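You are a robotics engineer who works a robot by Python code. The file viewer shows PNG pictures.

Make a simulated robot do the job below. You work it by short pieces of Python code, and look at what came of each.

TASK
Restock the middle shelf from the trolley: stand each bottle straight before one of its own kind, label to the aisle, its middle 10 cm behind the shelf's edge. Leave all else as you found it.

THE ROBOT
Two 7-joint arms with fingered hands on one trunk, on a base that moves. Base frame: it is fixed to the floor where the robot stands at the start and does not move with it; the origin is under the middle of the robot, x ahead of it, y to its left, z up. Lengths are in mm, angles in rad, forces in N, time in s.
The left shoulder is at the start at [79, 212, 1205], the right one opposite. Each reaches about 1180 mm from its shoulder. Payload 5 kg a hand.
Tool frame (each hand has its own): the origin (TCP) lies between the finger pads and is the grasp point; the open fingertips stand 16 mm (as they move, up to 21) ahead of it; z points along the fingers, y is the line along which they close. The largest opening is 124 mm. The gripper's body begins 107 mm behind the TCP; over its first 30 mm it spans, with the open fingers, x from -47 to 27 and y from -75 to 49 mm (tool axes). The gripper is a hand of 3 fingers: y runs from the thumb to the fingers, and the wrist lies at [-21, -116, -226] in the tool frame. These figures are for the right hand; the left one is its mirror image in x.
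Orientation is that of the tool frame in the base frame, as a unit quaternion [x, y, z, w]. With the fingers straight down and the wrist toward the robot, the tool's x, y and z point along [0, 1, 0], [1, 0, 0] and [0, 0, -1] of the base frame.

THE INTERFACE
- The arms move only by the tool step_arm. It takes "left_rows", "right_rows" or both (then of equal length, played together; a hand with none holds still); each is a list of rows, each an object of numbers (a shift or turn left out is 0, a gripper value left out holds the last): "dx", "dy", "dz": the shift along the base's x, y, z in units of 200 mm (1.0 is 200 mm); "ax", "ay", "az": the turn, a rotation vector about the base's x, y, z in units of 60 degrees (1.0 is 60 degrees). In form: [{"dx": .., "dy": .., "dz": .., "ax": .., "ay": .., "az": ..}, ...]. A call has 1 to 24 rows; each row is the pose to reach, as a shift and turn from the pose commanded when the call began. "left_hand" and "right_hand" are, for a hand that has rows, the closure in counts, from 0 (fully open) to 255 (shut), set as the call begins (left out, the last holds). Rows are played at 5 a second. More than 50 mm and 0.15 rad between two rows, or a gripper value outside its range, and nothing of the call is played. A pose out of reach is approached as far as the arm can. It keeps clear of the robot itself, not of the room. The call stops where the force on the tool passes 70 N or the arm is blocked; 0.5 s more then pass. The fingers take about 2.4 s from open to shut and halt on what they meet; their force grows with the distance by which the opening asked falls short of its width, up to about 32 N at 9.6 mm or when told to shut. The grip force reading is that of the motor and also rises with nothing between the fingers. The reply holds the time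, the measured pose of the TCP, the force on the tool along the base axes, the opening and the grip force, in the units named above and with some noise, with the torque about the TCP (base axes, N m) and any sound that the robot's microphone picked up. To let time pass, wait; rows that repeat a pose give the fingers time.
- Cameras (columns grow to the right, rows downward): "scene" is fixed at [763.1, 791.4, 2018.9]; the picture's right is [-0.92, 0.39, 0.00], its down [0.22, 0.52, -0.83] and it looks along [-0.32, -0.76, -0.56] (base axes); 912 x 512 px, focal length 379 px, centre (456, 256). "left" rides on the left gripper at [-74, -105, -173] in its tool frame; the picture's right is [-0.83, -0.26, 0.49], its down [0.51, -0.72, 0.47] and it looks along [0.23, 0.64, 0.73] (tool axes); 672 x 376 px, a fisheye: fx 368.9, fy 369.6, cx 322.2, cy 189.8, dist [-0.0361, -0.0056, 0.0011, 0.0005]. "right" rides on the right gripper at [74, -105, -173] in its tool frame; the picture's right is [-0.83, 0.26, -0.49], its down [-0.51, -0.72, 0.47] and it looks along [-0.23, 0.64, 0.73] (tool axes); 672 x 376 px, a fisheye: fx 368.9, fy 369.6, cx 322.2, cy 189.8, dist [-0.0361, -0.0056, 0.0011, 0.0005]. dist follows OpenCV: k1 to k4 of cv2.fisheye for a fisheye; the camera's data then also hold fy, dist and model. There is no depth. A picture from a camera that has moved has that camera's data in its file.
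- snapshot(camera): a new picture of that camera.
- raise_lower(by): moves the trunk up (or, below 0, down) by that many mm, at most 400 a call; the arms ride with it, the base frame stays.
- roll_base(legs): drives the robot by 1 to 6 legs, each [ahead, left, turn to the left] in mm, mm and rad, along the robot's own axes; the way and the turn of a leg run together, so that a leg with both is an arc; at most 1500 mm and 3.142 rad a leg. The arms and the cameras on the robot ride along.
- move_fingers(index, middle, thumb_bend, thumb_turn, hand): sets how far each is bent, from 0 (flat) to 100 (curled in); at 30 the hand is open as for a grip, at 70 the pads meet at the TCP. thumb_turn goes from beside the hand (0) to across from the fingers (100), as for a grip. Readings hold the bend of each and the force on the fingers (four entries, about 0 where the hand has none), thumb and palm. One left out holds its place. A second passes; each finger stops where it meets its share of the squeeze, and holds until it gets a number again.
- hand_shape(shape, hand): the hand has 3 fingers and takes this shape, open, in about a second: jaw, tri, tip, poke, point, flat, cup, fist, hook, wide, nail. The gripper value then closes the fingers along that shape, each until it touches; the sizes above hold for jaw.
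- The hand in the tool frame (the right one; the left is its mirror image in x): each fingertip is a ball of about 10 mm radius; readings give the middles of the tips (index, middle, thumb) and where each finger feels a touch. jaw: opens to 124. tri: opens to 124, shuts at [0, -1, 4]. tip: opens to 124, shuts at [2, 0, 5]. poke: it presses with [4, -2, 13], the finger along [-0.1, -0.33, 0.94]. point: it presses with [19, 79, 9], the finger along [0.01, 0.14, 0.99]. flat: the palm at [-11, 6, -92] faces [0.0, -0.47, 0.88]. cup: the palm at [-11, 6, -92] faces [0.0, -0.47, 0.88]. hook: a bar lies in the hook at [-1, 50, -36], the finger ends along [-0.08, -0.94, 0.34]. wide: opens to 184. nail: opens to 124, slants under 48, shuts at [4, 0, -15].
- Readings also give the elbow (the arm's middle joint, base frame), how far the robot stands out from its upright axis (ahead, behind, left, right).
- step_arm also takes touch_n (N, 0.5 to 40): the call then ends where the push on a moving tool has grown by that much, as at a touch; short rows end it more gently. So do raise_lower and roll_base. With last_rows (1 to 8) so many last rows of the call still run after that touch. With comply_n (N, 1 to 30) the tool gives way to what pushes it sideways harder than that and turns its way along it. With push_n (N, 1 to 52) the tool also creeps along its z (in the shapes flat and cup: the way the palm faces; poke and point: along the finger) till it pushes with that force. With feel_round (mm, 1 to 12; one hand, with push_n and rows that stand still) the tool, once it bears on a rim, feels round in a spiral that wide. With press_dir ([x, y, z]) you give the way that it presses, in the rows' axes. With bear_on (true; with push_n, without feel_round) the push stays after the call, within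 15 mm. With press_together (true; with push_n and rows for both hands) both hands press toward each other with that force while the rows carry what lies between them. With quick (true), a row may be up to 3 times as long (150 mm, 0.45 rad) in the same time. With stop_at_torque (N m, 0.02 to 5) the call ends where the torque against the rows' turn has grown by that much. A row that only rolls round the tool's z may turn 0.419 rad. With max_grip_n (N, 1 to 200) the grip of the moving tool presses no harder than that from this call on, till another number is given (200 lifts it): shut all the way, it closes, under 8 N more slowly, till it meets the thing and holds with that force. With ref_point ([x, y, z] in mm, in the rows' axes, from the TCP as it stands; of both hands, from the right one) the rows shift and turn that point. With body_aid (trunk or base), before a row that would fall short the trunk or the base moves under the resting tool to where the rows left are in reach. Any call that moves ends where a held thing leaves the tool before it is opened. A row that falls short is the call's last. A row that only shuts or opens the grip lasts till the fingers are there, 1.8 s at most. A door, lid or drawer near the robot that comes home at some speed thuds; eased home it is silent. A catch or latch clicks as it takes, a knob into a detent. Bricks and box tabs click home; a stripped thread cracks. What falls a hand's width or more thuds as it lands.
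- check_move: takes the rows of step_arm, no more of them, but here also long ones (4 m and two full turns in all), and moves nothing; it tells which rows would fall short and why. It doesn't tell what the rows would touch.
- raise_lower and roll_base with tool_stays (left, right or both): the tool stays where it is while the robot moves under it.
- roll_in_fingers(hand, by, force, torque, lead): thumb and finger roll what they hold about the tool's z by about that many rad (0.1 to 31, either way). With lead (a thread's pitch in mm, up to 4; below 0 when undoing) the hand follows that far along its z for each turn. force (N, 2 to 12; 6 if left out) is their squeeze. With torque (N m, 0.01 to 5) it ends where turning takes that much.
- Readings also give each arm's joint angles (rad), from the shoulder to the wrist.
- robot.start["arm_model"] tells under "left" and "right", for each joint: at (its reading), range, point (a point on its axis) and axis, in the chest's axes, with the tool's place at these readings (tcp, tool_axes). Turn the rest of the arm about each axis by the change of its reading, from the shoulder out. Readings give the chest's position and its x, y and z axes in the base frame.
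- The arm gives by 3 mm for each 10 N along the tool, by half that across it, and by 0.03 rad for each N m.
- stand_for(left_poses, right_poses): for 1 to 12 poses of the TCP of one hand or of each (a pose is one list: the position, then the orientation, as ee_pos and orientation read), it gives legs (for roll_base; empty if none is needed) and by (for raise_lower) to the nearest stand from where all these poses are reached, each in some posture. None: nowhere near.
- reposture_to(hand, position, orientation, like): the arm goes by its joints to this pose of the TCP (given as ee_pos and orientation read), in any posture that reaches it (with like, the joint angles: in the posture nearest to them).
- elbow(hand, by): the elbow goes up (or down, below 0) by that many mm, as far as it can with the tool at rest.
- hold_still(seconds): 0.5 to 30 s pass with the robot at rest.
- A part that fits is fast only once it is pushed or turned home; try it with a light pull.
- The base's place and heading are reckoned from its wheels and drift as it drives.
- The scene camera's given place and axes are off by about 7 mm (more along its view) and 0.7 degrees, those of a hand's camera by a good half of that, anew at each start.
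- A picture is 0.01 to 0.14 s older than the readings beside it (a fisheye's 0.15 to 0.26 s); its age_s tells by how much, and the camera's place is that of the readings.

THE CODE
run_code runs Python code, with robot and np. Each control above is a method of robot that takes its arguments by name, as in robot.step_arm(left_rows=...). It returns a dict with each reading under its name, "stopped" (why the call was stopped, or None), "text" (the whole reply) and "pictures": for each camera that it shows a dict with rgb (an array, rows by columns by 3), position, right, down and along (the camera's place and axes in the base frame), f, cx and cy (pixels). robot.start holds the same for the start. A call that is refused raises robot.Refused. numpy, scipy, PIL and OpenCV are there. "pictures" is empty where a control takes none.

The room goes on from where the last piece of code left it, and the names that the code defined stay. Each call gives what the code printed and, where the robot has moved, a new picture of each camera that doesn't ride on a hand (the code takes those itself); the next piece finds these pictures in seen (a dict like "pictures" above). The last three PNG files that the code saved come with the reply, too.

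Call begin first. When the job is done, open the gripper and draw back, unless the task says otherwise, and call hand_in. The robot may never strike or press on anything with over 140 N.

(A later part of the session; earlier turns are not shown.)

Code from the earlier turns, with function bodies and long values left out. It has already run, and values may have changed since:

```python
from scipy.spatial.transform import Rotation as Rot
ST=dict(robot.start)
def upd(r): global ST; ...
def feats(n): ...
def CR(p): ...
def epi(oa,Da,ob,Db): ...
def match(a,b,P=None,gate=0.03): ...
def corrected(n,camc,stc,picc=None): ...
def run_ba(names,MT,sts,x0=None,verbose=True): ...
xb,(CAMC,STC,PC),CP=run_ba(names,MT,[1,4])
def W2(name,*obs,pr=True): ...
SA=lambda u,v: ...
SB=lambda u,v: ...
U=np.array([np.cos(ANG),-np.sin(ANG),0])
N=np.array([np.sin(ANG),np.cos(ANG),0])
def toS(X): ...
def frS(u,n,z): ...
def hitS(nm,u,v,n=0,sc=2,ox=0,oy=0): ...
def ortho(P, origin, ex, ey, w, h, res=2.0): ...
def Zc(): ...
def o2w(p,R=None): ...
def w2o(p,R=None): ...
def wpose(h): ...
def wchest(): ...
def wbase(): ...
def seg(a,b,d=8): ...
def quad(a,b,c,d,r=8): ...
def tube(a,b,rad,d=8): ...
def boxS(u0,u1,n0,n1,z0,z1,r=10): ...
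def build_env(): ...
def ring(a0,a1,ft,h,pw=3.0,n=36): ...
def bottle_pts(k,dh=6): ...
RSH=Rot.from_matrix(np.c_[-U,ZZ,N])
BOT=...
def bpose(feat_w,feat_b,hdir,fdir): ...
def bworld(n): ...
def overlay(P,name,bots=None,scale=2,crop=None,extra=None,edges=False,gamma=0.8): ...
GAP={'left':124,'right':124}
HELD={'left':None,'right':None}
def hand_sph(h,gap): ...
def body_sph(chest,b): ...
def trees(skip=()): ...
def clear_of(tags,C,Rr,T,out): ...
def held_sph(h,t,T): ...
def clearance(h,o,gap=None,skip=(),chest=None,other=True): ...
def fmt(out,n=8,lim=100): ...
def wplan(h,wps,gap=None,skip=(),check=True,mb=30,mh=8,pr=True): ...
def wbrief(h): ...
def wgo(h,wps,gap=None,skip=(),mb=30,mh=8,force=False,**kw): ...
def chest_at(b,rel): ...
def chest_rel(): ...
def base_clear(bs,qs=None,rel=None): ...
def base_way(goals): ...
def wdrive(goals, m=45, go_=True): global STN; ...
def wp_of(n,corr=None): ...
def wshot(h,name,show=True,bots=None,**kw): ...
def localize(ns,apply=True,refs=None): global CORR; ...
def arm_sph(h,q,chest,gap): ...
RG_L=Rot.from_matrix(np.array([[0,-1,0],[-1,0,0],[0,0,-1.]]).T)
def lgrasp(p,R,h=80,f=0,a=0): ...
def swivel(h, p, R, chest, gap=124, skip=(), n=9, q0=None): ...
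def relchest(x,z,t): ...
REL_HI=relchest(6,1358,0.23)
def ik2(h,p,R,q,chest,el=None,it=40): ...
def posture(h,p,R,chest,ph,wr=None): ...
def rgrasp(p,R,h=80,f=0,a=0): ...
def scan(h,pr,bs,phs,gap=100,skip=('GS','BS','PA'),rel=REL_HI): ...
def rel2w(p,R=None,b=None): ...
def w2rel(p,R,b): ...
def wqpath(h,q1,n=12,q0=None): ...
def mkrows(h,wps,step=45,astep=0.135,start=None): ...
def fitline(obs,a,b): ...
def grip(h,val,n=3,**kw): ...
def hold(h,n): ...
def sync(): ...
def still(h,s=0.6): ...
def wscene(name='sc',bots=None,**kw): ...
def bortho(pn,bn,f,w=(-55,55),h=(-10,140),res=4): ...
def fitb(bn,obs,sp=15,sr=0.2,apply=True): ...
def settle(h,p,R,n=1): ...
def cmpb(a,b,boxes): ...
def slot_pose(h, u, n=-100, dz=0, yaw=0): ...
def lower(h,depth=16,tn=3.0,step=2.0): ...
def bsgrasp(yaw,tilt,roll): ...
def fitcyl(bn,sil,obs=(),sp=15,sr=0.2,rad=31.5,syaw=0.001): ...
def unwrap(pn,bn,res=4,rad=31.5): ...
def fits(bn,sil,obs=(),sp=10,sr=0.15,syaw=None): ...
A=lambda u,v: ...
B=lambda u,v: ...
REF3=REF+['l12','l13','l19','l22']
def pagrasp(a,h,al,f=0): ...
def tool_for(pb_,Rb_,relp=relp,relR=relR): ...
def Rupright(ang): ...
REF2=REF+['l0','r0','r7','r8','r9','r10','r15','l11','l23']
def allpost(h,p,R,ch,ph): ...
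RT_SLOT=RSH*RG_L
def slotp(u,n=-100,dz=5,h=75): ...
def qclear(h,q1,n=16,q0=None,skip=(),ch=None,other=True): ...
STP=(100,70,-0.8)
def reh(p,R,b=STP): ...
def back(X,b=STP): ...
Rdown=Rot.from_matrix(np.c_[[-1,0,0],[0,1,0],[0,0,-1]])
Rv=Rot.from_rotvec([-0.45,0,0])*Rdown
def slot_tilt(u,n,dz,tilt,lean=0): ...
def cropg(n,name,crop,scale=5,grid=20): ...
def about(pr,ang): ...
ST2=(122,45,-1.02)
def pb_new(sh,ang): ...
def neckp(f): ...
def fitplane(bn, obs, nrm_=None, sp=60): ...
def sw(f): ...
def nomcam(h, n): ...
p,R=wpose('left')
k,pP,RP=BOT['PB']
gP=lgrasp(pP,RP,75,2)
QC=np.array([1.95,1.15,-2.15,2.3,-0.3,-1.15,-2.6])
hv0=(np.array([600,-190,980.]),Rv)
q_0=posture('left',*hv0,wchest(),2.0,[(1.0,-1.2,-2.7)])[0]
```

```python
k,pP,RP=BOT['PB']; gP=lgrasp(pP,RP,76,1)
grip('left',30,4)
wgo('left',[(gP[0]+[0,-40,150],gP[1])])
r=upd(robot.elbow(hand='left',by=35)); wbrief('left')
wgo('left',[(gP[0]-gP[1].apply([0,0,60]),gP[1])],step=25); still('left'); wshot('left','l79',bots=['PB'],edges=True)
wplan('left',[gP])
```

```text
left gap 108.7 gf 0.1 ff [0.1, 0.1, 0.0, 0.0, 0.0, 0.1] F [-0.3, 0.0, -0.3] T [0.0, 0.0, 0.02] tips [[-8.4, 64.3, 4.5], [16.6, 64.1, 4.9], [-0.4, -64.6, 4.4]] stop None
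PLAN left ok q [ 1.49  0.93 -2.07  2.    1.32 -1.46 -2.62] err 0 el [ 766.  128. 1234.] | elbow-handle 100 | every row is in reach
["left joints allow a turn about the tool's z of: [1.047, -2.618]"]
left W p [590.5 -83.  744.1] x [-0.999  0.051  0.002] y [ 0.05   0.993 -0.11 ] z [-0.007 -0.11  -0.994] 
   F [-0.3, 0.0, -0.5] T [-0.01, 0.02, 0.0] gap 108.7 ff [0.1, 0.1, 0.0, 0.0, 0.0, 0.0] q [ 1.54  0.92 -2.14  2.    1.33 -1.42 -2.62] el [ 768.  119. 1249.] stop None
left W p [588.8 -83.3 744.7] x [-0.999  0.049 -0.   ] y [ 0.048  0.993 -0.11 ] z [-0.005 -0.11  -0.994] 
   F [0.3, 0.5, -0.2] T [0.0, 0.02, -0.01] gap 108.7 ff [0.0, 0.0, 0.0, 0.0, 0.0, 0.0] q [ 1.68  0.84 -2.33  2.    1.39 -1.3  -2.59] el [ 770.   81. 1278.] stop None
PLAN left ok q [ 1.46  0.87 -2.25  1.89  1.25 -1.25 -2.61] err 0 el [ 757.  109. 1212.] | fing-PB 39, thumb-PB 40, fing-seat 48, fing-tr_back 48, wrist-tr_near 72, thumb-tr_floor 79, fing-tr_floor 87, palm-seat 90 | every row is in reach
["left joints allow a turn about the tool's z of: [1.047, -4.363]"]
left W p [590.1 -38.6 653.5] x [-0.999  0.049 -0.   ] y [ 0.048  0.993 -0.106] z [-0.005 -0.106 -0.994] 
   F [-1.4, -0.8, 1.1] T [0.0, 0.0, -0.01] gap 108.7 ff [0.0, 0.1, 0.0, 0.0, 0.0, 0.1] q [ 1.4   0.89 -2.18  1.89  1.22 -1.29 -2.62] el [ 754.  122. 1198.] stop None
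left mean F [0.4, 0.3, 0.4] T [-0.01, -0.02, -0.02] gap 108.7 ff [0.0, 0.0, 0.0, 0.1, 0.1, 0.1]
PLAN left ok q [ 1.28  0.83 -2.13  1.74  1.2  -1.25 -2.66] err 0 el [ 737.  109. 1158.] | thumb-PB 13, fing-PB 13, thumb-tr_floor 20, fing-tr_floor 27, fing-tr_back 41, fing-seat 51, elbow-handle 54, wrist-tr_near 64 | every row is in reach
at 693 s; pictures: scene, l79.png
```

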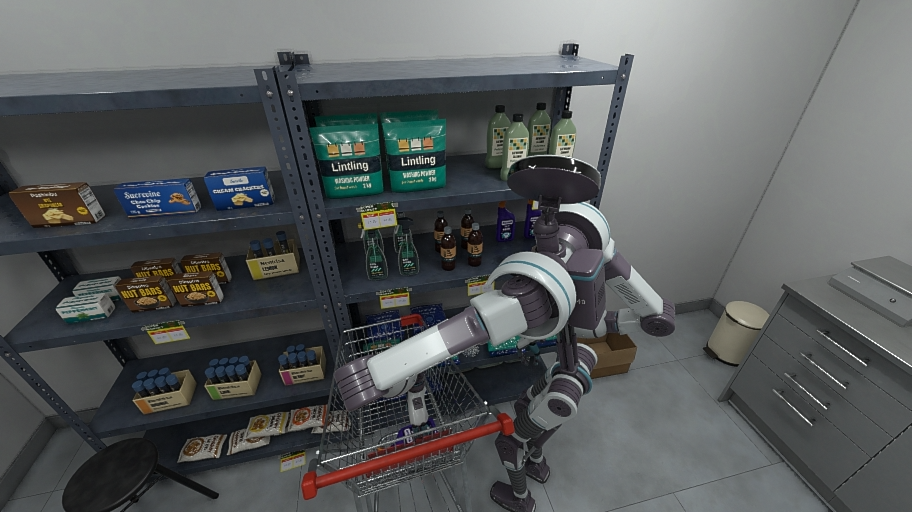

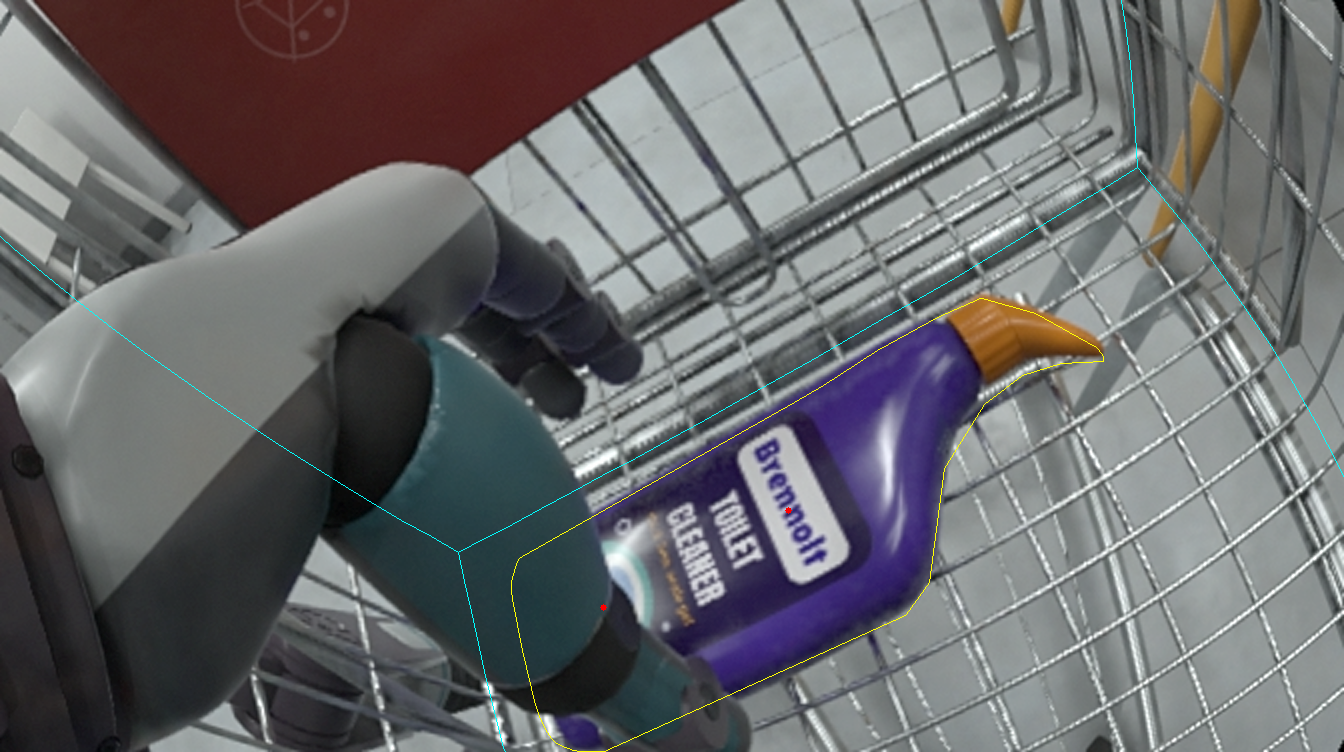

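```python
gP=lgrasp(pP,RP,76,2)
r=wgo('left',[gP],step=12,touch_n=3); still('left')
print(fmt(clearance('left',[(np.array(ST['left_joint angles']),)],108),10,100))
if not r['stopped']:
    grip('left',255,6,max_grip_n=200); still('left'); hold('left','PB'); print(HELD['left'][1],(HELD['left'][2]*RG_L).as_rotvec()); GAP['left']=86
wshot('left','l80',bots=['PB'])
```

```text
PLAN left ok q [ 1.29  0.83 -2.13  1.74  1.2  -1.25 -2.66] err 0 el [ 737.  109. 1159.] | fing-PB 12, thumb-PB 12, thumb-tr_floor 21, fing-tr_floor 28, fing-tr_back 41, fing-seat 51, elbow-handle 54, wrist-tr_near 64 | every row is in reach
["left joints allow a turn about the tool's z of: [1.222, -6.283]"]
left W p [587.1 -43.3 596.8] x [-0.999  0.049  0.002] y [ 0.048  0.993 -0.106] z [-0.007 -0.106 -0.994] 
   F [-0.4, -1.1, -0.4] T [-0.02, 0.01, -0.01] gap 108.7 ff [0.0, 0.0, 0.1, 0.1, 0.1, 0.1] q [ 1.32  0.82 -2.17  1.75  1.21 -1.23 -2.65] el [ 738.  102. 1165.] stop None
left mean F [0.1, 0.4, 1.1] T [0.01, 0.0, 0.0] gap 108.7 ff [0.0, 0.0, 0.1, 0.0, 0.0, 0.1]
thumb-PB 12, fing-PB 12, thumb-tr_floor 22, fing-tr_floor 30, fing-tr_back 42, wrist-tr_near 64, elbow-handle 65, palm-PB 69, fing-seat 72, fore-tr_near 84
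left gap 78.4 gf 32.4 ff [20.2, 12.1, 0.0, 0.0, 31.4, 0.0] F [-2.5, 0.5, 0.2] T [0.02, 0.02, 0.05] tips [[-9.5, 51.1, 4.9], [14.1, 51.3, 4.9], [0.0, -52.0, 3.8]] stop None
left mean F [-1.0, 1.0, -0.1] T [0.04, 0.01, 0.04] gap 78.3 ff [20.1, 12.3, 0.1, 0.0, 31.4, 0.0]
[74.588 -1.384  3.124] [ 0.006 -0.005 -0.   ]
at 700 s; pictures: scene, l80.png
```

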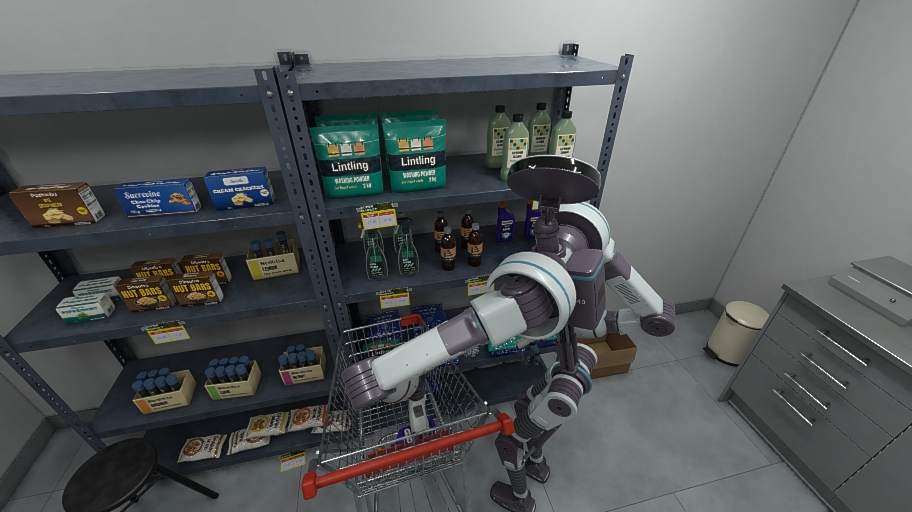

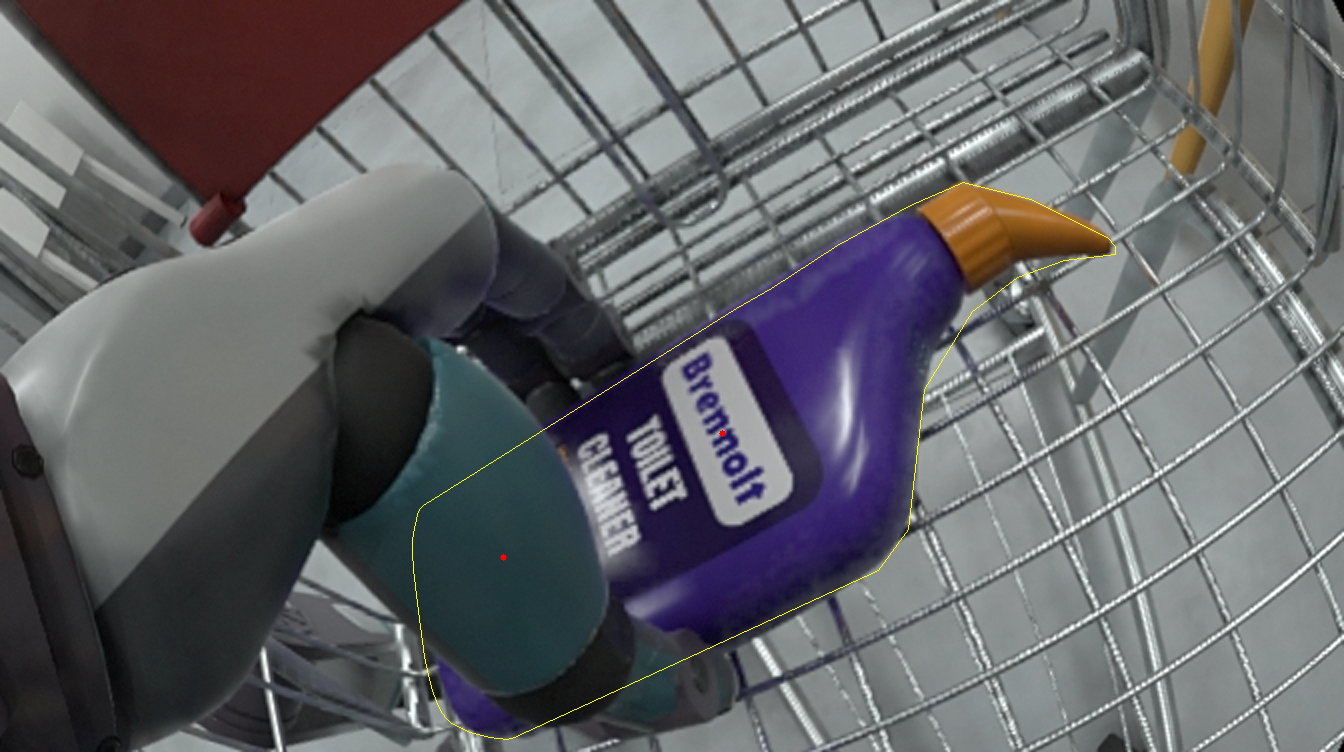

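```python
p_,R_=wpose('left'); wgo('left',[(p_+[0,-3,30],R_)],step=8,mh=-10); still('left')
wgo('left',[(np.array([595,-120,740.]),R_),(np.array([610,-190,960.]),Rot.from_rotvec([-0.3,0,0])*Rdown)],step=30)
car=slot_pose('left',700,150,100)
qs=posture('left',*car,wchest(),1.95,[(-0.5,-1.2,-2.5)]); print(qs)
wgo('left',wqpath('left',qs[0],8),step=30,astep=0.1); still('left'); sync(); wshot('left','l81',edges=True)
SP1=(-460,270,-0.75)
for way in ([SP1],[(-190,160,-0.75),SP1]): wdrive(way,go_=False)
```

```text
PLAN left ok q [ 1.33  0.86 -2.13  1.81  1.22 -1.29 -2.65] err 0 el [ 745.  116. 1177.] | held-tr_floor 29, thumb-tr_floor 37, fing-tr_floor 43, fing-tr_back 51, held-tr_near 60, elbow-handle 63, fing-seat 64, wrist-tr_near 66 | every row is in reach
["left joints allow a turn about the tool's z of: [1.047, -6.109]"]
left W p [586.1 -46.8 627.4] x [-0.999  0.047  0.012] y [ 0.046  0.993 -0.104] z [-0.017 -0.104 -0.994] 
   F [-0.5, 0.4, -4.8] T [-0.03, 0.1, -0.01] gap 78.3 ff [19.4, 12.4, 0.0, 0.1, 31.5, 0.0] q [ 1.36  0.85 -2.16  1.82  1.23 -1.27 -2.65] el [ 749.  112. 1182.] stop None
left mean F [-0.1, 0.2, -4.8] T [0.0, 0.1, -0.02] gap 78.4 ff [19.6, 11.6, 0.0, 0.0, 30.5, 0.1]
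PLAN left ok q [ 1.71  1.02 -1.79  2.15  1.53 -1.65 -2.62] err 0 el [ 778.  153. 1314.] | held-tr_floor 61, held-tr_near 63, held-tr_far 67, thumb-tr_floor 70, wrist-tr_near 70, fing-tr_back 73, fing-seat 74, elbow-handle 74 | every row is in reach
["left joints allow a turn about the tool's z of: [0.873, -2.618]"]
left W p [ 611.6 -191.5  959.9] x [-1.    -0.005 -0.002] y [-0.005  0.956 -0.293] z [ 0.003 -0.293 -0.956] 
   F [-0.8, 0.4, -5.0] T [-0.04, 0.03, -0.02] gap 77.3 ff [19.8, 12.3, 0.0, 0.1, 30.5, 0.0] q [ 1.82  1.   -1.92  2.14  1.57 -1.59 -2.61] el [ 782.  142. 1337.] stop None
[array([ 2.081,  1.216, -2.41 ,  2.374, -0.615, -1.131, -2.628])]
PLAN left ok q [ 1.71  1.3  -1.98  2.37 -0.6  -1.05 -2.77] err 0 el [ 759.  287. 1319.] | held-tr_far 67, fing-tr_far 86 | every row is in reach
["left joints allow a turn about the tool's z of: [0.873, -1.571]"]
left W p [ 654.6 -327.5 1181.7] x [ 0.006  0.013 -1.   ] y [ 0.987 -0.161  0.004] z [-0.161 -0.987 -0.013] 
   F [0.5, 0.0, -5.4] T [0.05, 0.01, 0.01] gap 77.1 ff [19.5, 11.1, 0.0, 0.0, 30.5, 0.0] q [ 1.84  1.28 -2.13  2.38 -0.6  -1.07 -2.74] el [ 764.  278. 1334.] stop None
left mean F [-0.2, 0.5, -5.0] T [0.04, 0.0, 0.03] gap 77.1 ff [19.5, 11.1, 0.0, 0.0, 30.4, 0.0]
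DRIVE ok body-handle 89, Lfore-handle 93, Rwrist-tags 113, Rfing-low 114, Rwrist-posts 125, Rpalm-low 125, body-tr_floor 125, body-tr_near 125
DRIVE ok Lfore-handle 83, body-handle 89, Rwrist-tags 113, Rfing-low 114, Rwrist-posts 116, Rpalm-low 125, body-tr_floor 125, body-tr_near 125
at 711 s; pictures: scene, l81.png
```

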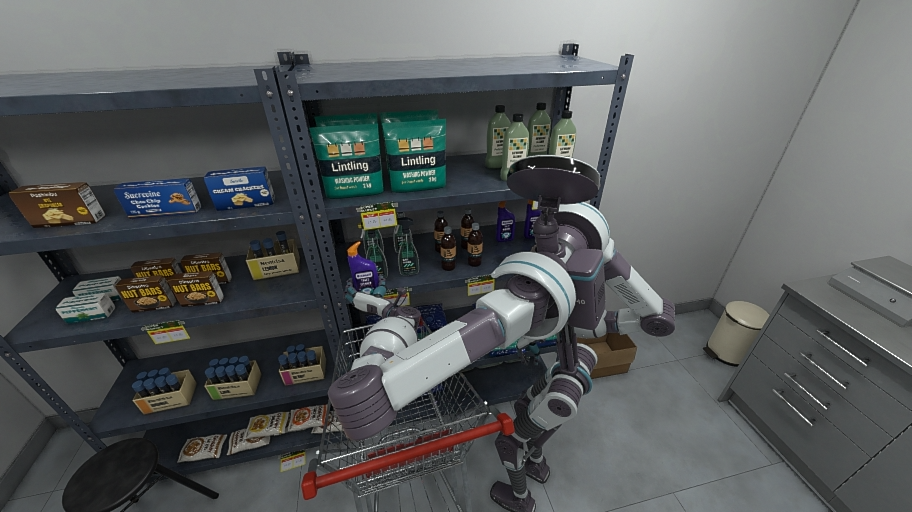

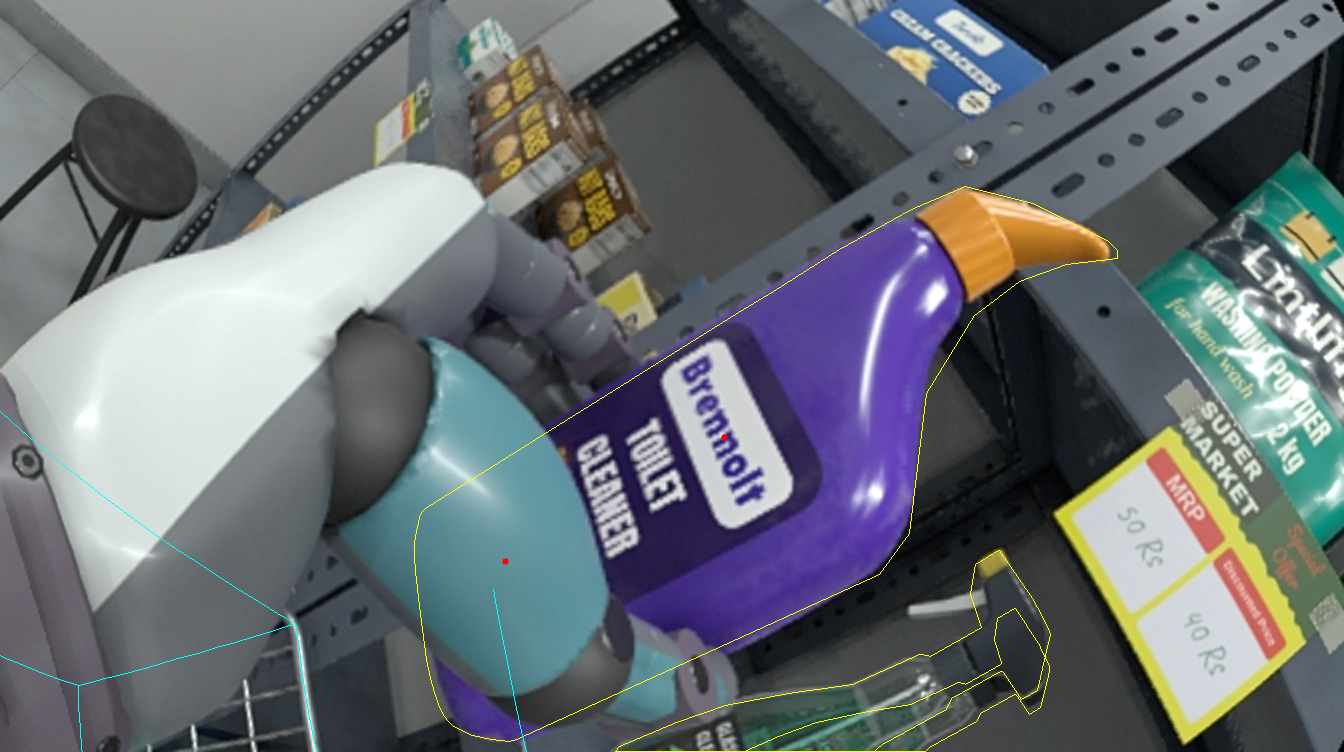

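```python
wdrive([SP1]); sync()
wshot('left','l82',show=False); localize(['l82'],refs=REF3); sync(); print(wbase())
wgo('left',[slot_pose('left',18.4,110,30)],step=35); still('left')
wshot('left','l83',show=False); localize(['l82','l83'],refs=REF3); sync(); overlay(CP['l83'],'l83',edges=True)
wplan('left',[slot_pose('left',18.4,90,18),slot_pose('left',18.4,-100,14)])
```

```text
DRIVE ok body-handle 89, Lfore-handle 93, Rwrist-tags 113, Rfing-low 114, Rwrist-posts 125, Rpalm-low 125, body-tr_floor 125, body-tr_near 125
base W [-459.749  271.434   -0.749] stopped None []
LOC matches 450 inl 0.66 delta [ 3.   5.3 -5.8] sd [1.2 1.9 2.1] pic [ 0.8  0.6 -0.   0.   0.   0.9]
[-457.223  276.912   -0.754]
PLAN left ok q [ 1.67  0.57 -2.02  2.08 -0.49 -1.31 -2.75] err 0 el [ 168.  293. 1271.] | held-mid 97 | every row is in reach
["left joints allow a turn about the tool's z of: [0.873, -1.92]"]
left W p [ -20.9 -253.8 1115.8] x [-0.001  0.001 -1.   ] y [ 0.987 -0.161 -0.001] z [-0.161 -0.987 -0.001] 
   F [0.4, 0.5, -6.0] T [0.05, -0.03, 0.02] gap 78.0 ff [19.2, 11.1, 0.0, 0.0, 30.2, 0.1] q [ 1.66  0.57 -2.01  2.08 -0.49 -1.3  -2.75] el [ 168.  295. 1274.] stop None
left mean F [0.1, 0.1, -4.8] T [0.01, -0.02, 0.04] gap 78.0 ff [19.2, 11.1, 0.0, 0.1, 30.2, 0.1]
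LOC matches 684 inl 0.70 delta [ 0.5 -3.7  2.4] sd [0.9 1.1 1.4] pic [ 0.8  0.8 -1.7 -0.6  0.9  1.2 -0.2  2.9  0.6  0.6 -0.9  0.8]
PLAN left ok q [ 1.68  0.16 -2.    1.58 -0.33 -1.19 -2.67] err 0 el [  81.  116. 1271.] | held-mid 15, held-tags 27, thumb-PA 43, palm-mid 48, fing-mid 59, palm-tags 64, held-PA 64, thumb-mid 67 | every row is in reach
at 719 s; pictures: scene, l83.png
```

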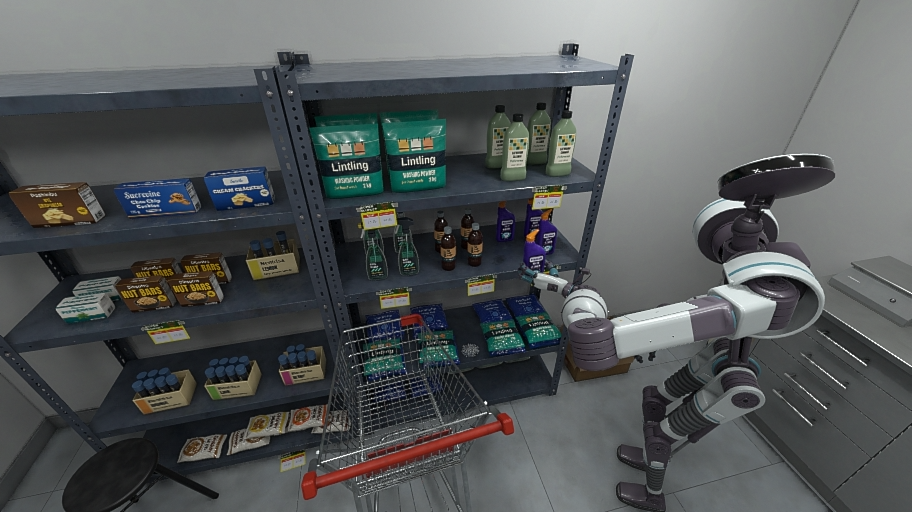

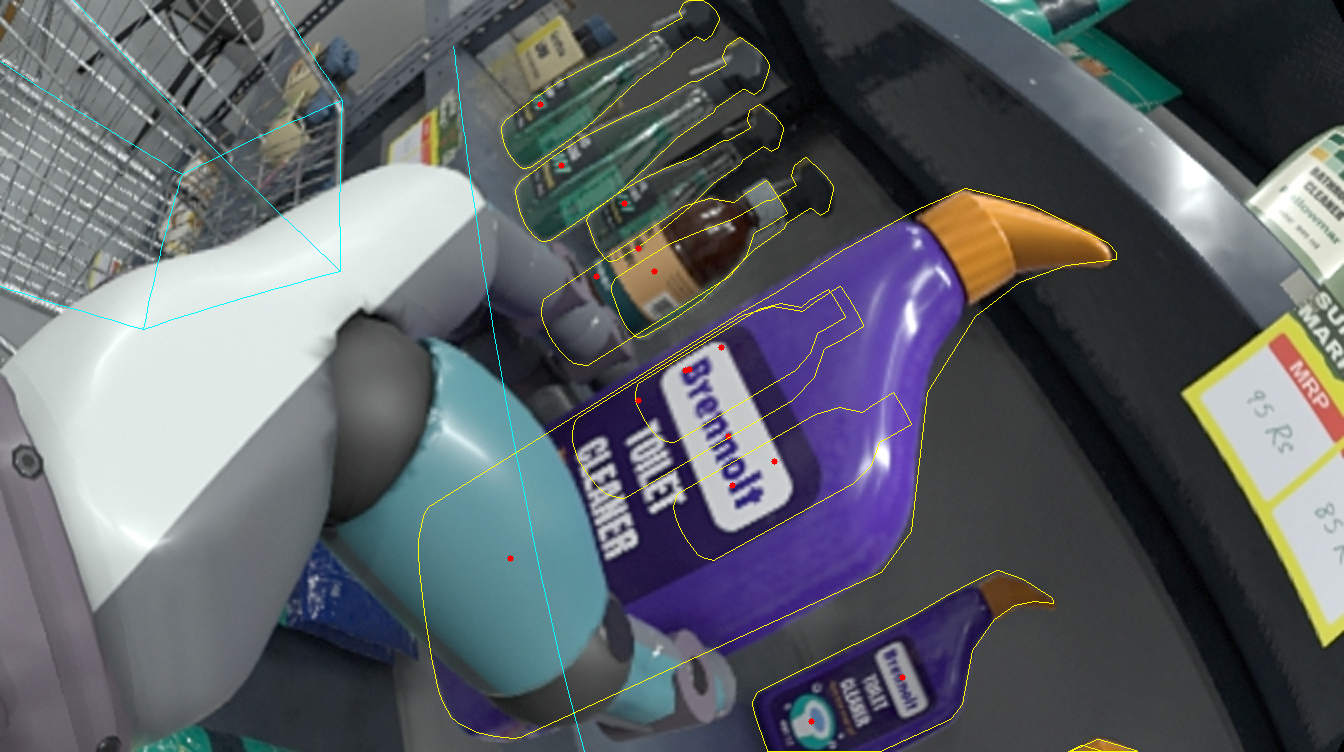

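```python
nme,ph_,Rh_=HELD['left']; D=Rot.from_rotvec([0,np.radians(1.2),0]); HELD['left']=(nme,D.apply(ph_),D*Rh_)
wgo('left',[slot_pose('left',18.4,90,18),slot_pose('left',18.4,-100,14)],step=30,touch_n=5); still('left'); sync(); print(toS(BOT['PB'][1]))
wshot('left','l84',edges=True); wscene('sc',scale=5,crop=(440,180,600,300))
```

```text
PLAN left ok q [ 1.67  0.16 -1.99  1.57 -0.36 -1.19 -2.66] err 0 el [  81.  117. 1264.] | held-mid 15, held-tags 27, thumb-PA 43, palm-mid 46, fing-mid 57, palm-tags 62, held-PA 64, thumb-mid 65 | every row is in reach
["left joints allow a turn about the tool's z of: [1.222, -6.283]"]
left W p [ -61.2 -460.8 1096. ] x [-0.    -0.015 -1.   ] y [ 0.986 -0.164  0.002] z [-0.164 -0.986  0.015] 
   F [-0.3, 0.5, -5.2] T [0.05, 0.02, 0.0] gap 78.0 ff [19.2, 11.1, 0.0, 0.0, 30.2, 0.1] q [ 1.61  0.18 -1.92  1.57 -0.4  -1.17 -2.72] el [  81.  126. 1242.] stop None
left mean F [0.0, -0.5, -6.0] T [0.04, 0.01, 0.0] gap 78.0 ff [19.2, 11.1, 0.0, 0.0, 30.2, 0.0]
[  16.306 -101.105 1021.391]
at 729 s; pictures: scene, l84.png, sc.png
```

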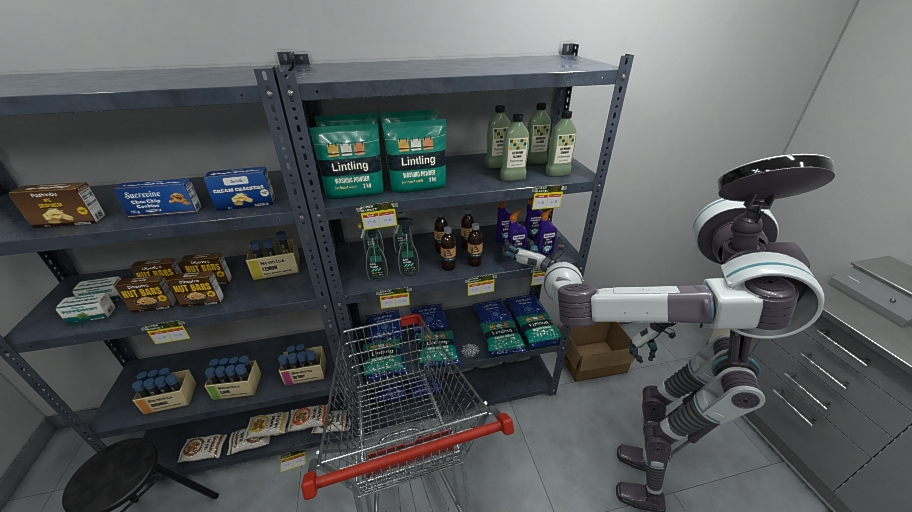

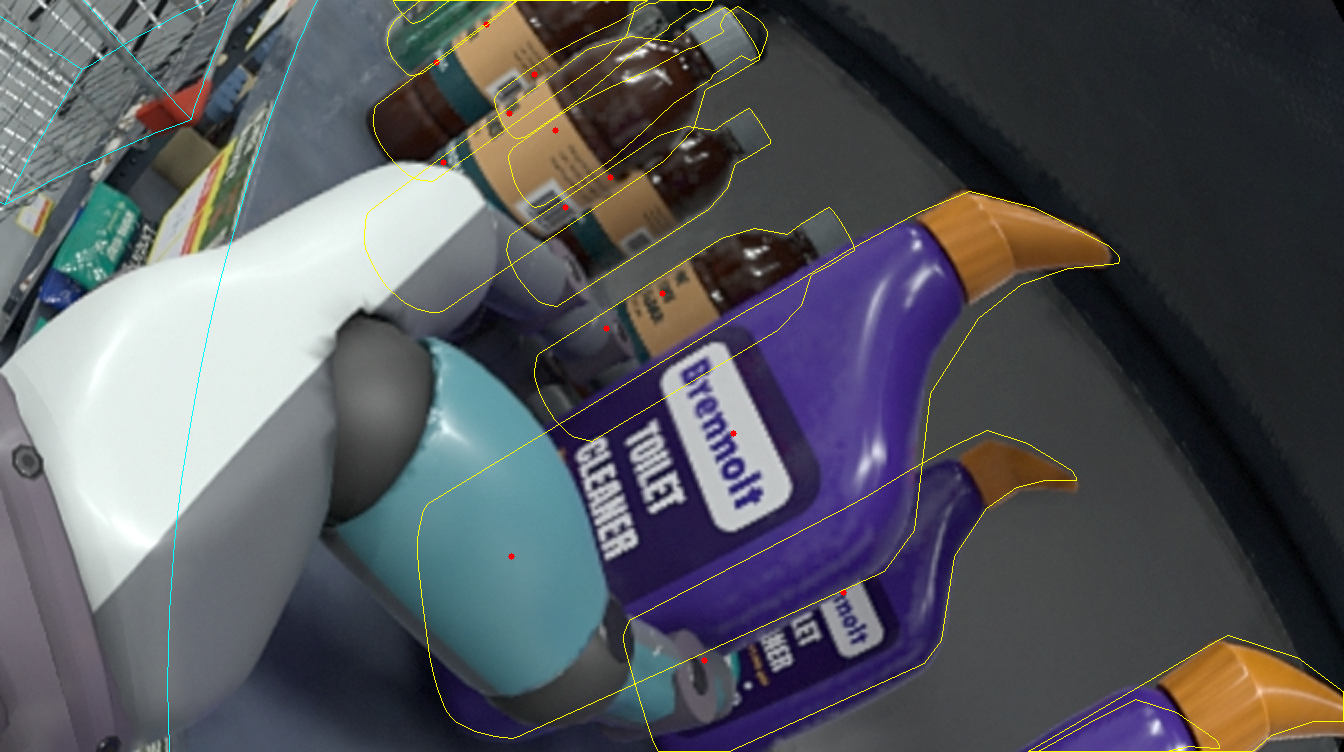

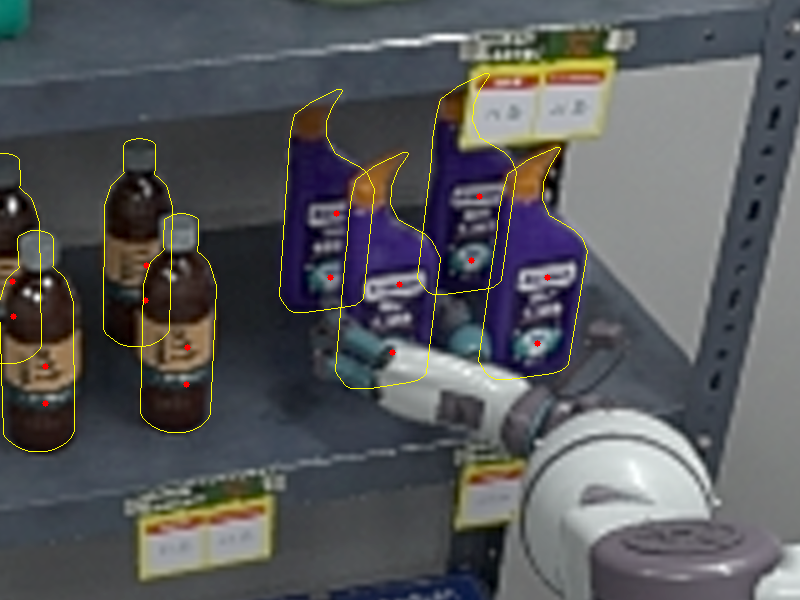

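```python
wgo('left',[slot_pose('left',17.5,-100,7)],step=10,mh=4)
lower('left',20)
```

```text
PLAN left ok q [ 1.62  0.17 -1.93  1.56 -0.4  -1.18 -2.7 ] err 0 el [  81.  125. 1242.] | held-mid 8, palm-mid 39, thumb-PA 42, fing-mid 50, palm-tags 56, thumb-mid 58, held-PA 64, thumb-tags 66 | every row is in reach
["left joints allow a turn about the tool's z of: [1.222, -6.283]"]
left W p [ -58.3 -459.6 1092. ] x [ 0.001 -0.016 -1.   ] y [ 0.987 -0.163  0.004] z [-0.163 -0.986  0.016] 
   F [-0.8, 0.2, -5.6] T [0.03, -0.04, -0.01] gap 78.0 ff [19.2, 11.2, 0.0, 0.1, 30.3, 0.0] q [ 1.61  0.18 -1.92  1.57 -0.41 -1.17 -2.71] el [  84.  128. 1237.] stop None
stop stopped in row 7 (left hand): the force on the tool changed by as much as was asked; the commanded pose now lies on the row's line, as far along as the tool got base [  18.5  -98.7 1007.4] up [-0.006  0.002  1.   ]
left mean F [0.3, 1.3, -3.0] T [0.04, -0.13, -0.01] gap 78.0 ff [19.4, 11.5, 0.0, 0.0, 30.3, 0.0]
[0.09, 0.33, -2.67]
at 732 s; pictures: scene
```

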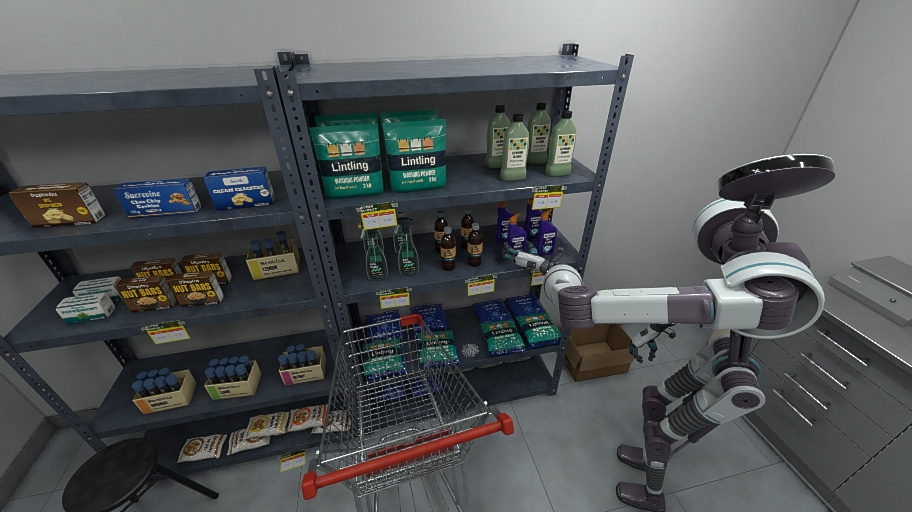

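```python
upd(robot.step_arm(left_rows=[dict(dz=-1/200)]*2)); still('left'); sync(); print(toS(BOT['PB'][1]))
if ST['left_mean force'][2]<-1.2: upd(robot.step_arm(left_rows=[dict(dz=-0.7/200)]*2)); still('left'); sync()
grip('left',72,4); HELD['left']=None; BOT['PB']=('P',frS(18,-99.5,1009),RSH)
grip('left',28,4)
wshot('left','l85',edges=True)
p,R=wpose('left'); wplan('left',[(p+N*90,R),(p+N*220+[0,0,60],R)])
```

```text
left mean F [1.2, -1.6, -0.3] T [-0.05, -0.2, -0.01] gap 78.0 ff [19.3, 11.7, 0.1, 0.0, 30.3, 0.2]
[  18.215  -98.682 1007.414]
left gap 89.3 gf 0.1 ff [0.0, 0.0, 0.1, 0.0, 0.0, 0.1] F [-0.9, -0.3, -0.2] T [-0.01, -0.01, -0.03] tips [[-7.7, 54.4, 5.5], [16.1, 54.5, 5.4], [-0.3, -55.6, 3.7]] stop None
left gap 109.0 gf 0.1 ff [0.1, 0.1, 0.0, 0.0, 0.0, 0.0] F [-0.1, -0.3, 0.9] T [0.02, 0.0, 0.0] tips [[-8.2, 64.5, 4.9], [15.9, 65.0, 4.2], [0.5, -65.8, 3.0]] stop None
PLAN left ok q [ 1.76  0.57 -2.08  2.14 -0.48 -1.35 -2.7 ] err 0 el [ 173.  291. 1308.] | thumb-PB 15, fing-PB 17, thumb-PA 35, palm-mid 41, fing-mid 41, thumb-mid 52, thumb-tags 61, palm-tags 61 | every row is in reach
at 738 s; pictures: scene, l85.png
```

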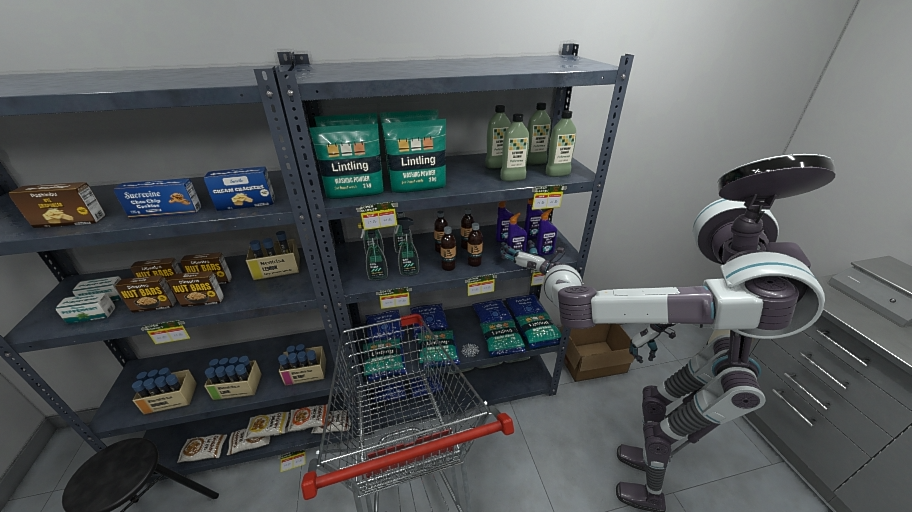

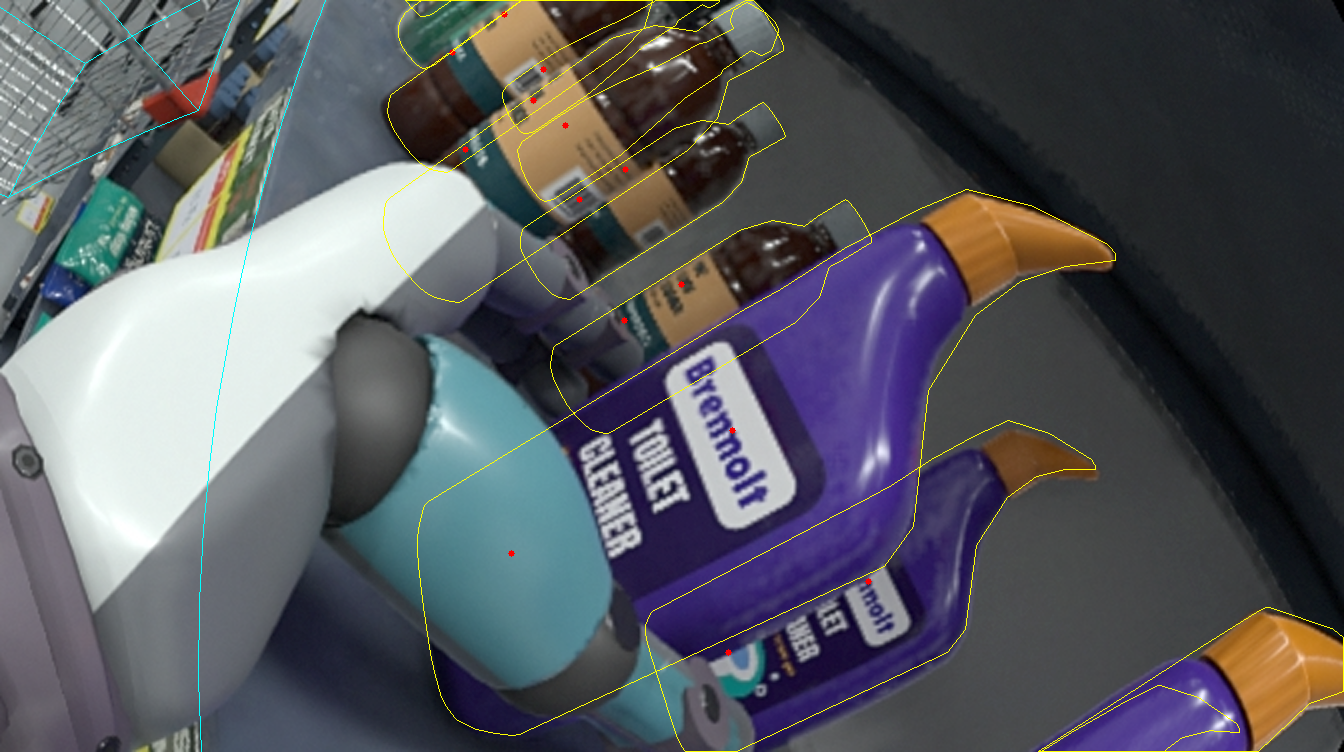

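```python
p,R=wpose('left'); wgo('left',[(p+N*75,R)],step=15,touch_n=4)
p,R=wpose('left'); wgo('left',[(p+N*190+[0,0,60],R)]); still('left')
Rl=Rot.from_rotvec([0,0,-0.55])*Rot.from_rotvec(U*0.35)*Rot.from_rotvec(N*0.3)*RT_SLOT
for u_,n_,z_ in ((40,200,1120),(330,200,1120)):
    qs=posture('left',frS(u_,n_,z_),Rl,wchest(),1.9,[(-0.5,-0.8,-2.5),(0,-0.8,-2.5)]); print([q.round(2) for q in qs])
    wplan('left',[(frS(u_,n_,z_),Rl)])
wscene('sc',scale=3,crop=(320,170,610,320))
```

```text
PLAN left ok q [ 1.64  0.3  -2.    1.75 -0.45 -1.26 -2.67] err 0 el [ 117.  174. 1249.] | thumb-PB 13, fing-PB 15, thumb-PA 34, palm-mid 39, fing-mid 41, thumb-mid 51, palm-tags 59, thumb-tags 60 | every row is in reach
["left joints allow a turn about the tool's z of: [1.222, -6.283]"]
left W p [ -46.8 -384.5 1083. ] x [-0.003 -0.018 -1.   ] y [ 0.986 -0.165 -0.   ] z [-0.165 -0.986  0.018] 
   F [-0.1, -0.1, 0.8] T [0.0, 0.03, 0.02] gap 109.0 ff [0.0, 0.1, 0.1, 0.0, 0.0, 0.1] q [ 1.6   0.31 -1.95  1.75 -0.46 -1.23 -2.71] el [ 120.  179. 1235.] stop None
PLAN left ok q [ 1.75  0.67 -2.1   2.22 -0.52 -1.34 -2.71] err 0 el [ 182.  337. 1305.] | fing-mid 52, thumb-mid 69, fing-PB 72, thumb-PB 74, thumb-tags 77, thumb-PA 83, fing-tags 85 | every row is in reach
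["left joints allow a turn about the tool's z of: [0.873, -1.92]"]
left W p [ -11.7 -197.6 1140.5] x [-0.003 -0.016 -1.   ] y [ 0.986 -0.166 -0.   ] z [-0.165 -0.986  0.016] 
   F [0.7, 0.3, 0.8] T [0.0, 0.02, 0.02] gap 109.0 ff [0.0, 0.0, 0.0, 0.0, 0.1, 0.1] q [ 1.69  0.7  -2.02  2.22 -0.54 -1.3  -2.76] el [ 181.  353. 1282.] stop None
left mean F [0.4, -0.3, -0.6] T [0.01, 0.0, -0.02] gap 109.0 ff [0.1, 0.1, 0.1, 0.1, 0.0, 0.0]
[array([ 2.09,  0.86, -2.23,  2.12, -0.07, -0.34, -2.97])]
PLAN left ok q [ 2.16  0.82 -2.33  2.12 -0.23 -0.36 -2.77] err 0 el [ 179.  420. 1443.] |  | every row is in reach
[array([ 1.88,  0.81, -1.99,  1.36, -0.26,  0.32, -2.86])]
PLAN left ok q [ 1.71  0.84 -1.71  1.36 -0.73  0.38 -2.52] err 0 el [ 187.  415. 1308.] |  | every row is in reach
at 743 s; pictures: scene, sc.png
```

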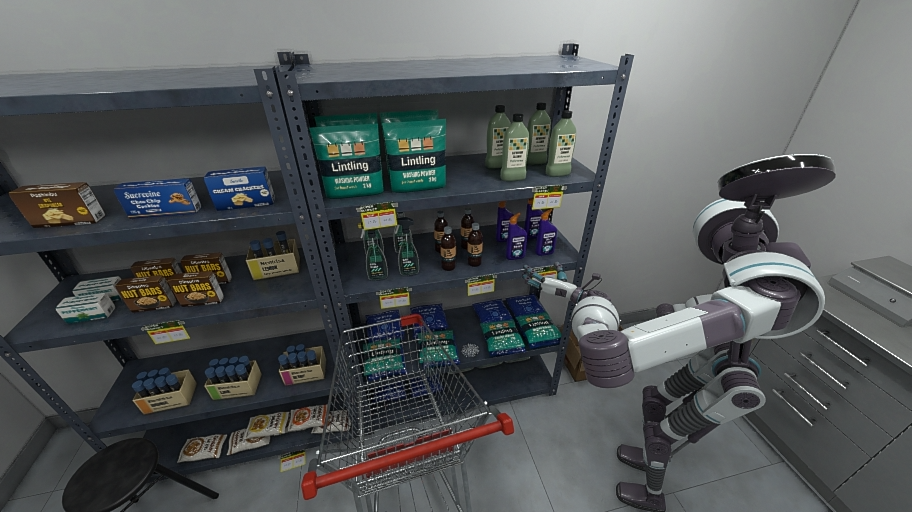

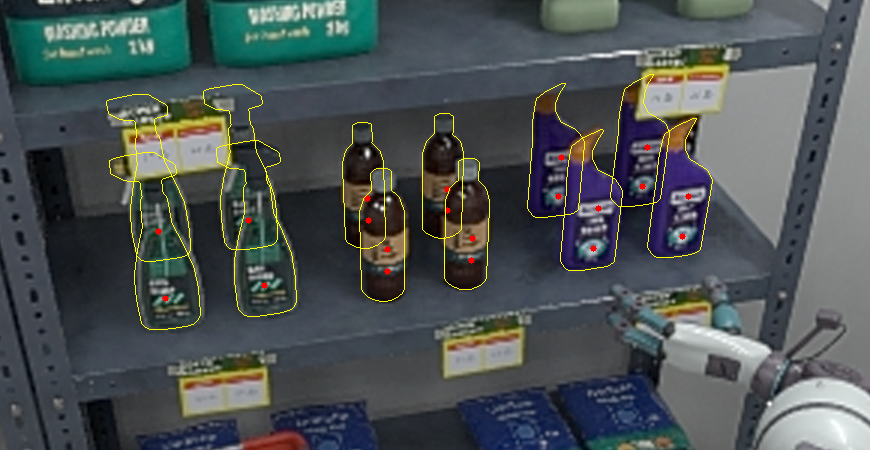

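```python
Rl=Rot.from_rotvec([0,0,-0.3])*Rot.from_rotvec(U*0.7)*Rot.from_rotvec(N*0.55)*RT_SLOT
for i,(u_,n_,z_) in enumerate(((30,170,1060),(300,170,1060))):
    qs=posture('left',frS(u_,n_,z_),Rl,wchest(),1.9,[(0.3,-0.8,-2.5),(0.8,-0.8,-2.5)]); print([q.round(2) for q in qs])
    wgo('left',[(frS(u_,n_,z_),Rl)],mh=40); still('left'); wshot('left','l%d'%(86+i),show=False)
localize(['l86','l87'],refs=REF3)
overlay(CP['l86'],'l86',edges=True,gamma=0.65); overlay(CP['l87'],'l87',edges=True,gamma=0.65)
```

```text
[]
PLAN left ok q [ 2.29  0.46 -2.41  2.13  0.65 -0.74 -3.  ] err 2 el [ 133.  271. 1527.] |  | every row is in reach
["left joints allow a turn about the tool's z of: [0.873, -0.524]"]
left W p [  -5.5 -196.4 1061.6] x [-0.223  0.722 -0.655] y [ 0.912 -0.083 -0.402] z [-0.345 -0.687 -0.639] 
   F [-0.2, -0.1, -0.5] T [-0.01, 0.03, 0.03] gap 109.0 ff [0.1, 0.0, 0.0, 0.1, 0.1, 0.0] q [ 2.28  0.47 -2.39  2.14  0.65 -0.75 -3.02] el [ 135.  275. 1521.] stop None
left mean F [0.1, 0.4, -0.4] T [0.01, 0.04, -0.03] gap 109.0 ff [0.0, 0.0, 0.0, 0.0, 0.0, 0.0]
[]
PLAN left NOT OK q [ 2.4   0.32 -2.57  1.6   0.69 -0.04 -3.  ] err 263 el [  91.  231. 1579.] | fing-BS 96 | left hand would fall short: row 1 (row 1: joint 3, 7 at its end (1 is at the shoulder); short by 172.0 mm and 0.017 rad; another posture of the arm reaches the last pose; with body_aid the robot looks for a place from which the ro
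Traceback (most recent call last):
  File "code175", line 4, in <module>
    wgo('left',[(frS(u_,n_,z_),Rl)],mh=40); still('left'); wshot('left','l%d'%(86+i),show=False)
    ~~~^^^^^^^^^^^^^^^^^^^^^^^^^^^^^^^^^^^
  File "code34", line 74, in wgo
    if not wplan(h,wps,gap,skip,mb=mb,mh=mh) and not force: raise RuntimeError('move not cleared')
                                                            ^^^^^^^^^^^^^^^^^^^^^^^^^^^^^^^^^^^^^^
RuntimeError: move not cleared
at 746 s; pictures: scene
```

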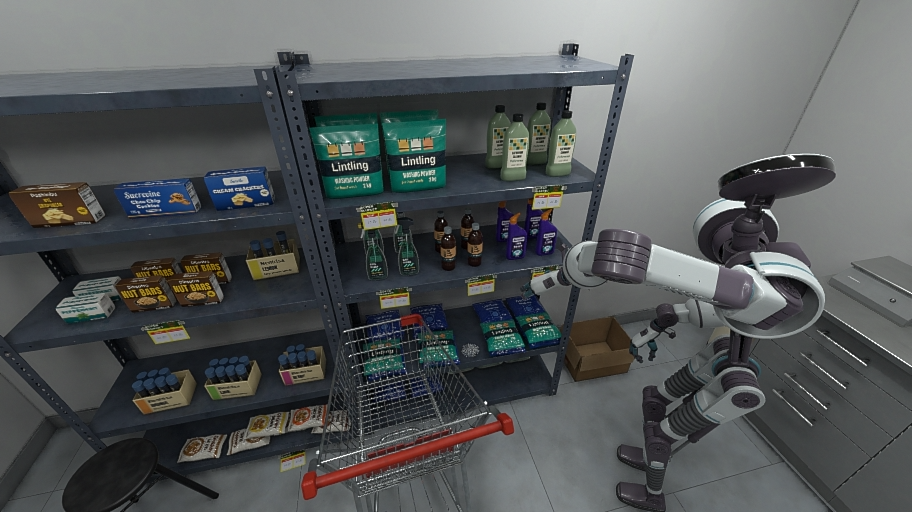

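```python
localize(['l86'],refs=REF3,apply=False); overlay(CP['l86'],'l86',edges=True,gamma=0.65)
q=np.array(ST['left_joint angles']); q[6]=-2.7; q[0]=2.2
wgo('left',wqpath('left',q,3),mh=40); still('left'); wshot('left','l87',edges=True,gamma=0.65)
b=wbase(); wdrive([(b[0]+290,b[1]-45,b[2])],go_=False)
```

```text
LOC matches 207 inl 0.70 delta [ 0.1 -0.7  0.2] sd [2.2 1.8 2.7] pic [-2.5  0.   0.   0.  -0.   0.7]
PLAN left ok q [ 2.18  0.48 -2.37  2.14  0.67 -0.77 -2.73] err 0 el [ 149.  269. 1480.] |  | every row is in reach
["left joints allow a turn about the tool's z of: [1.396, -5.061]"]
left W p [ -12.9 -187.2 1019.1] x [-0.541  0.61  -0.578] y [ 0.786  0.123 -0.606] z [-0.299 -0.783 -0.546] 
   F [-0.7, -0.4, -0.5] T [0.01, -0.04, 0.02] gap 109.0 ff [0.0, 0.0, 0.0, 0.0, 0.0, 0.0] q [ 2.14  0.52 -2.32  2.14  0.68 -0.81 -2.78] el [ 158.  280. 1462.] stop None
left mean F [-0.3, -0.7, -0.4] T [0.01, 0.0, 0.01] gap 109.0 ff [0.0, 0.0, 0.0, 0.1, 0.0, 0.1]
DRIVE ok Lfing-tr_near 115
at 748 s; pictures: scene, l86.png, l87.png
```

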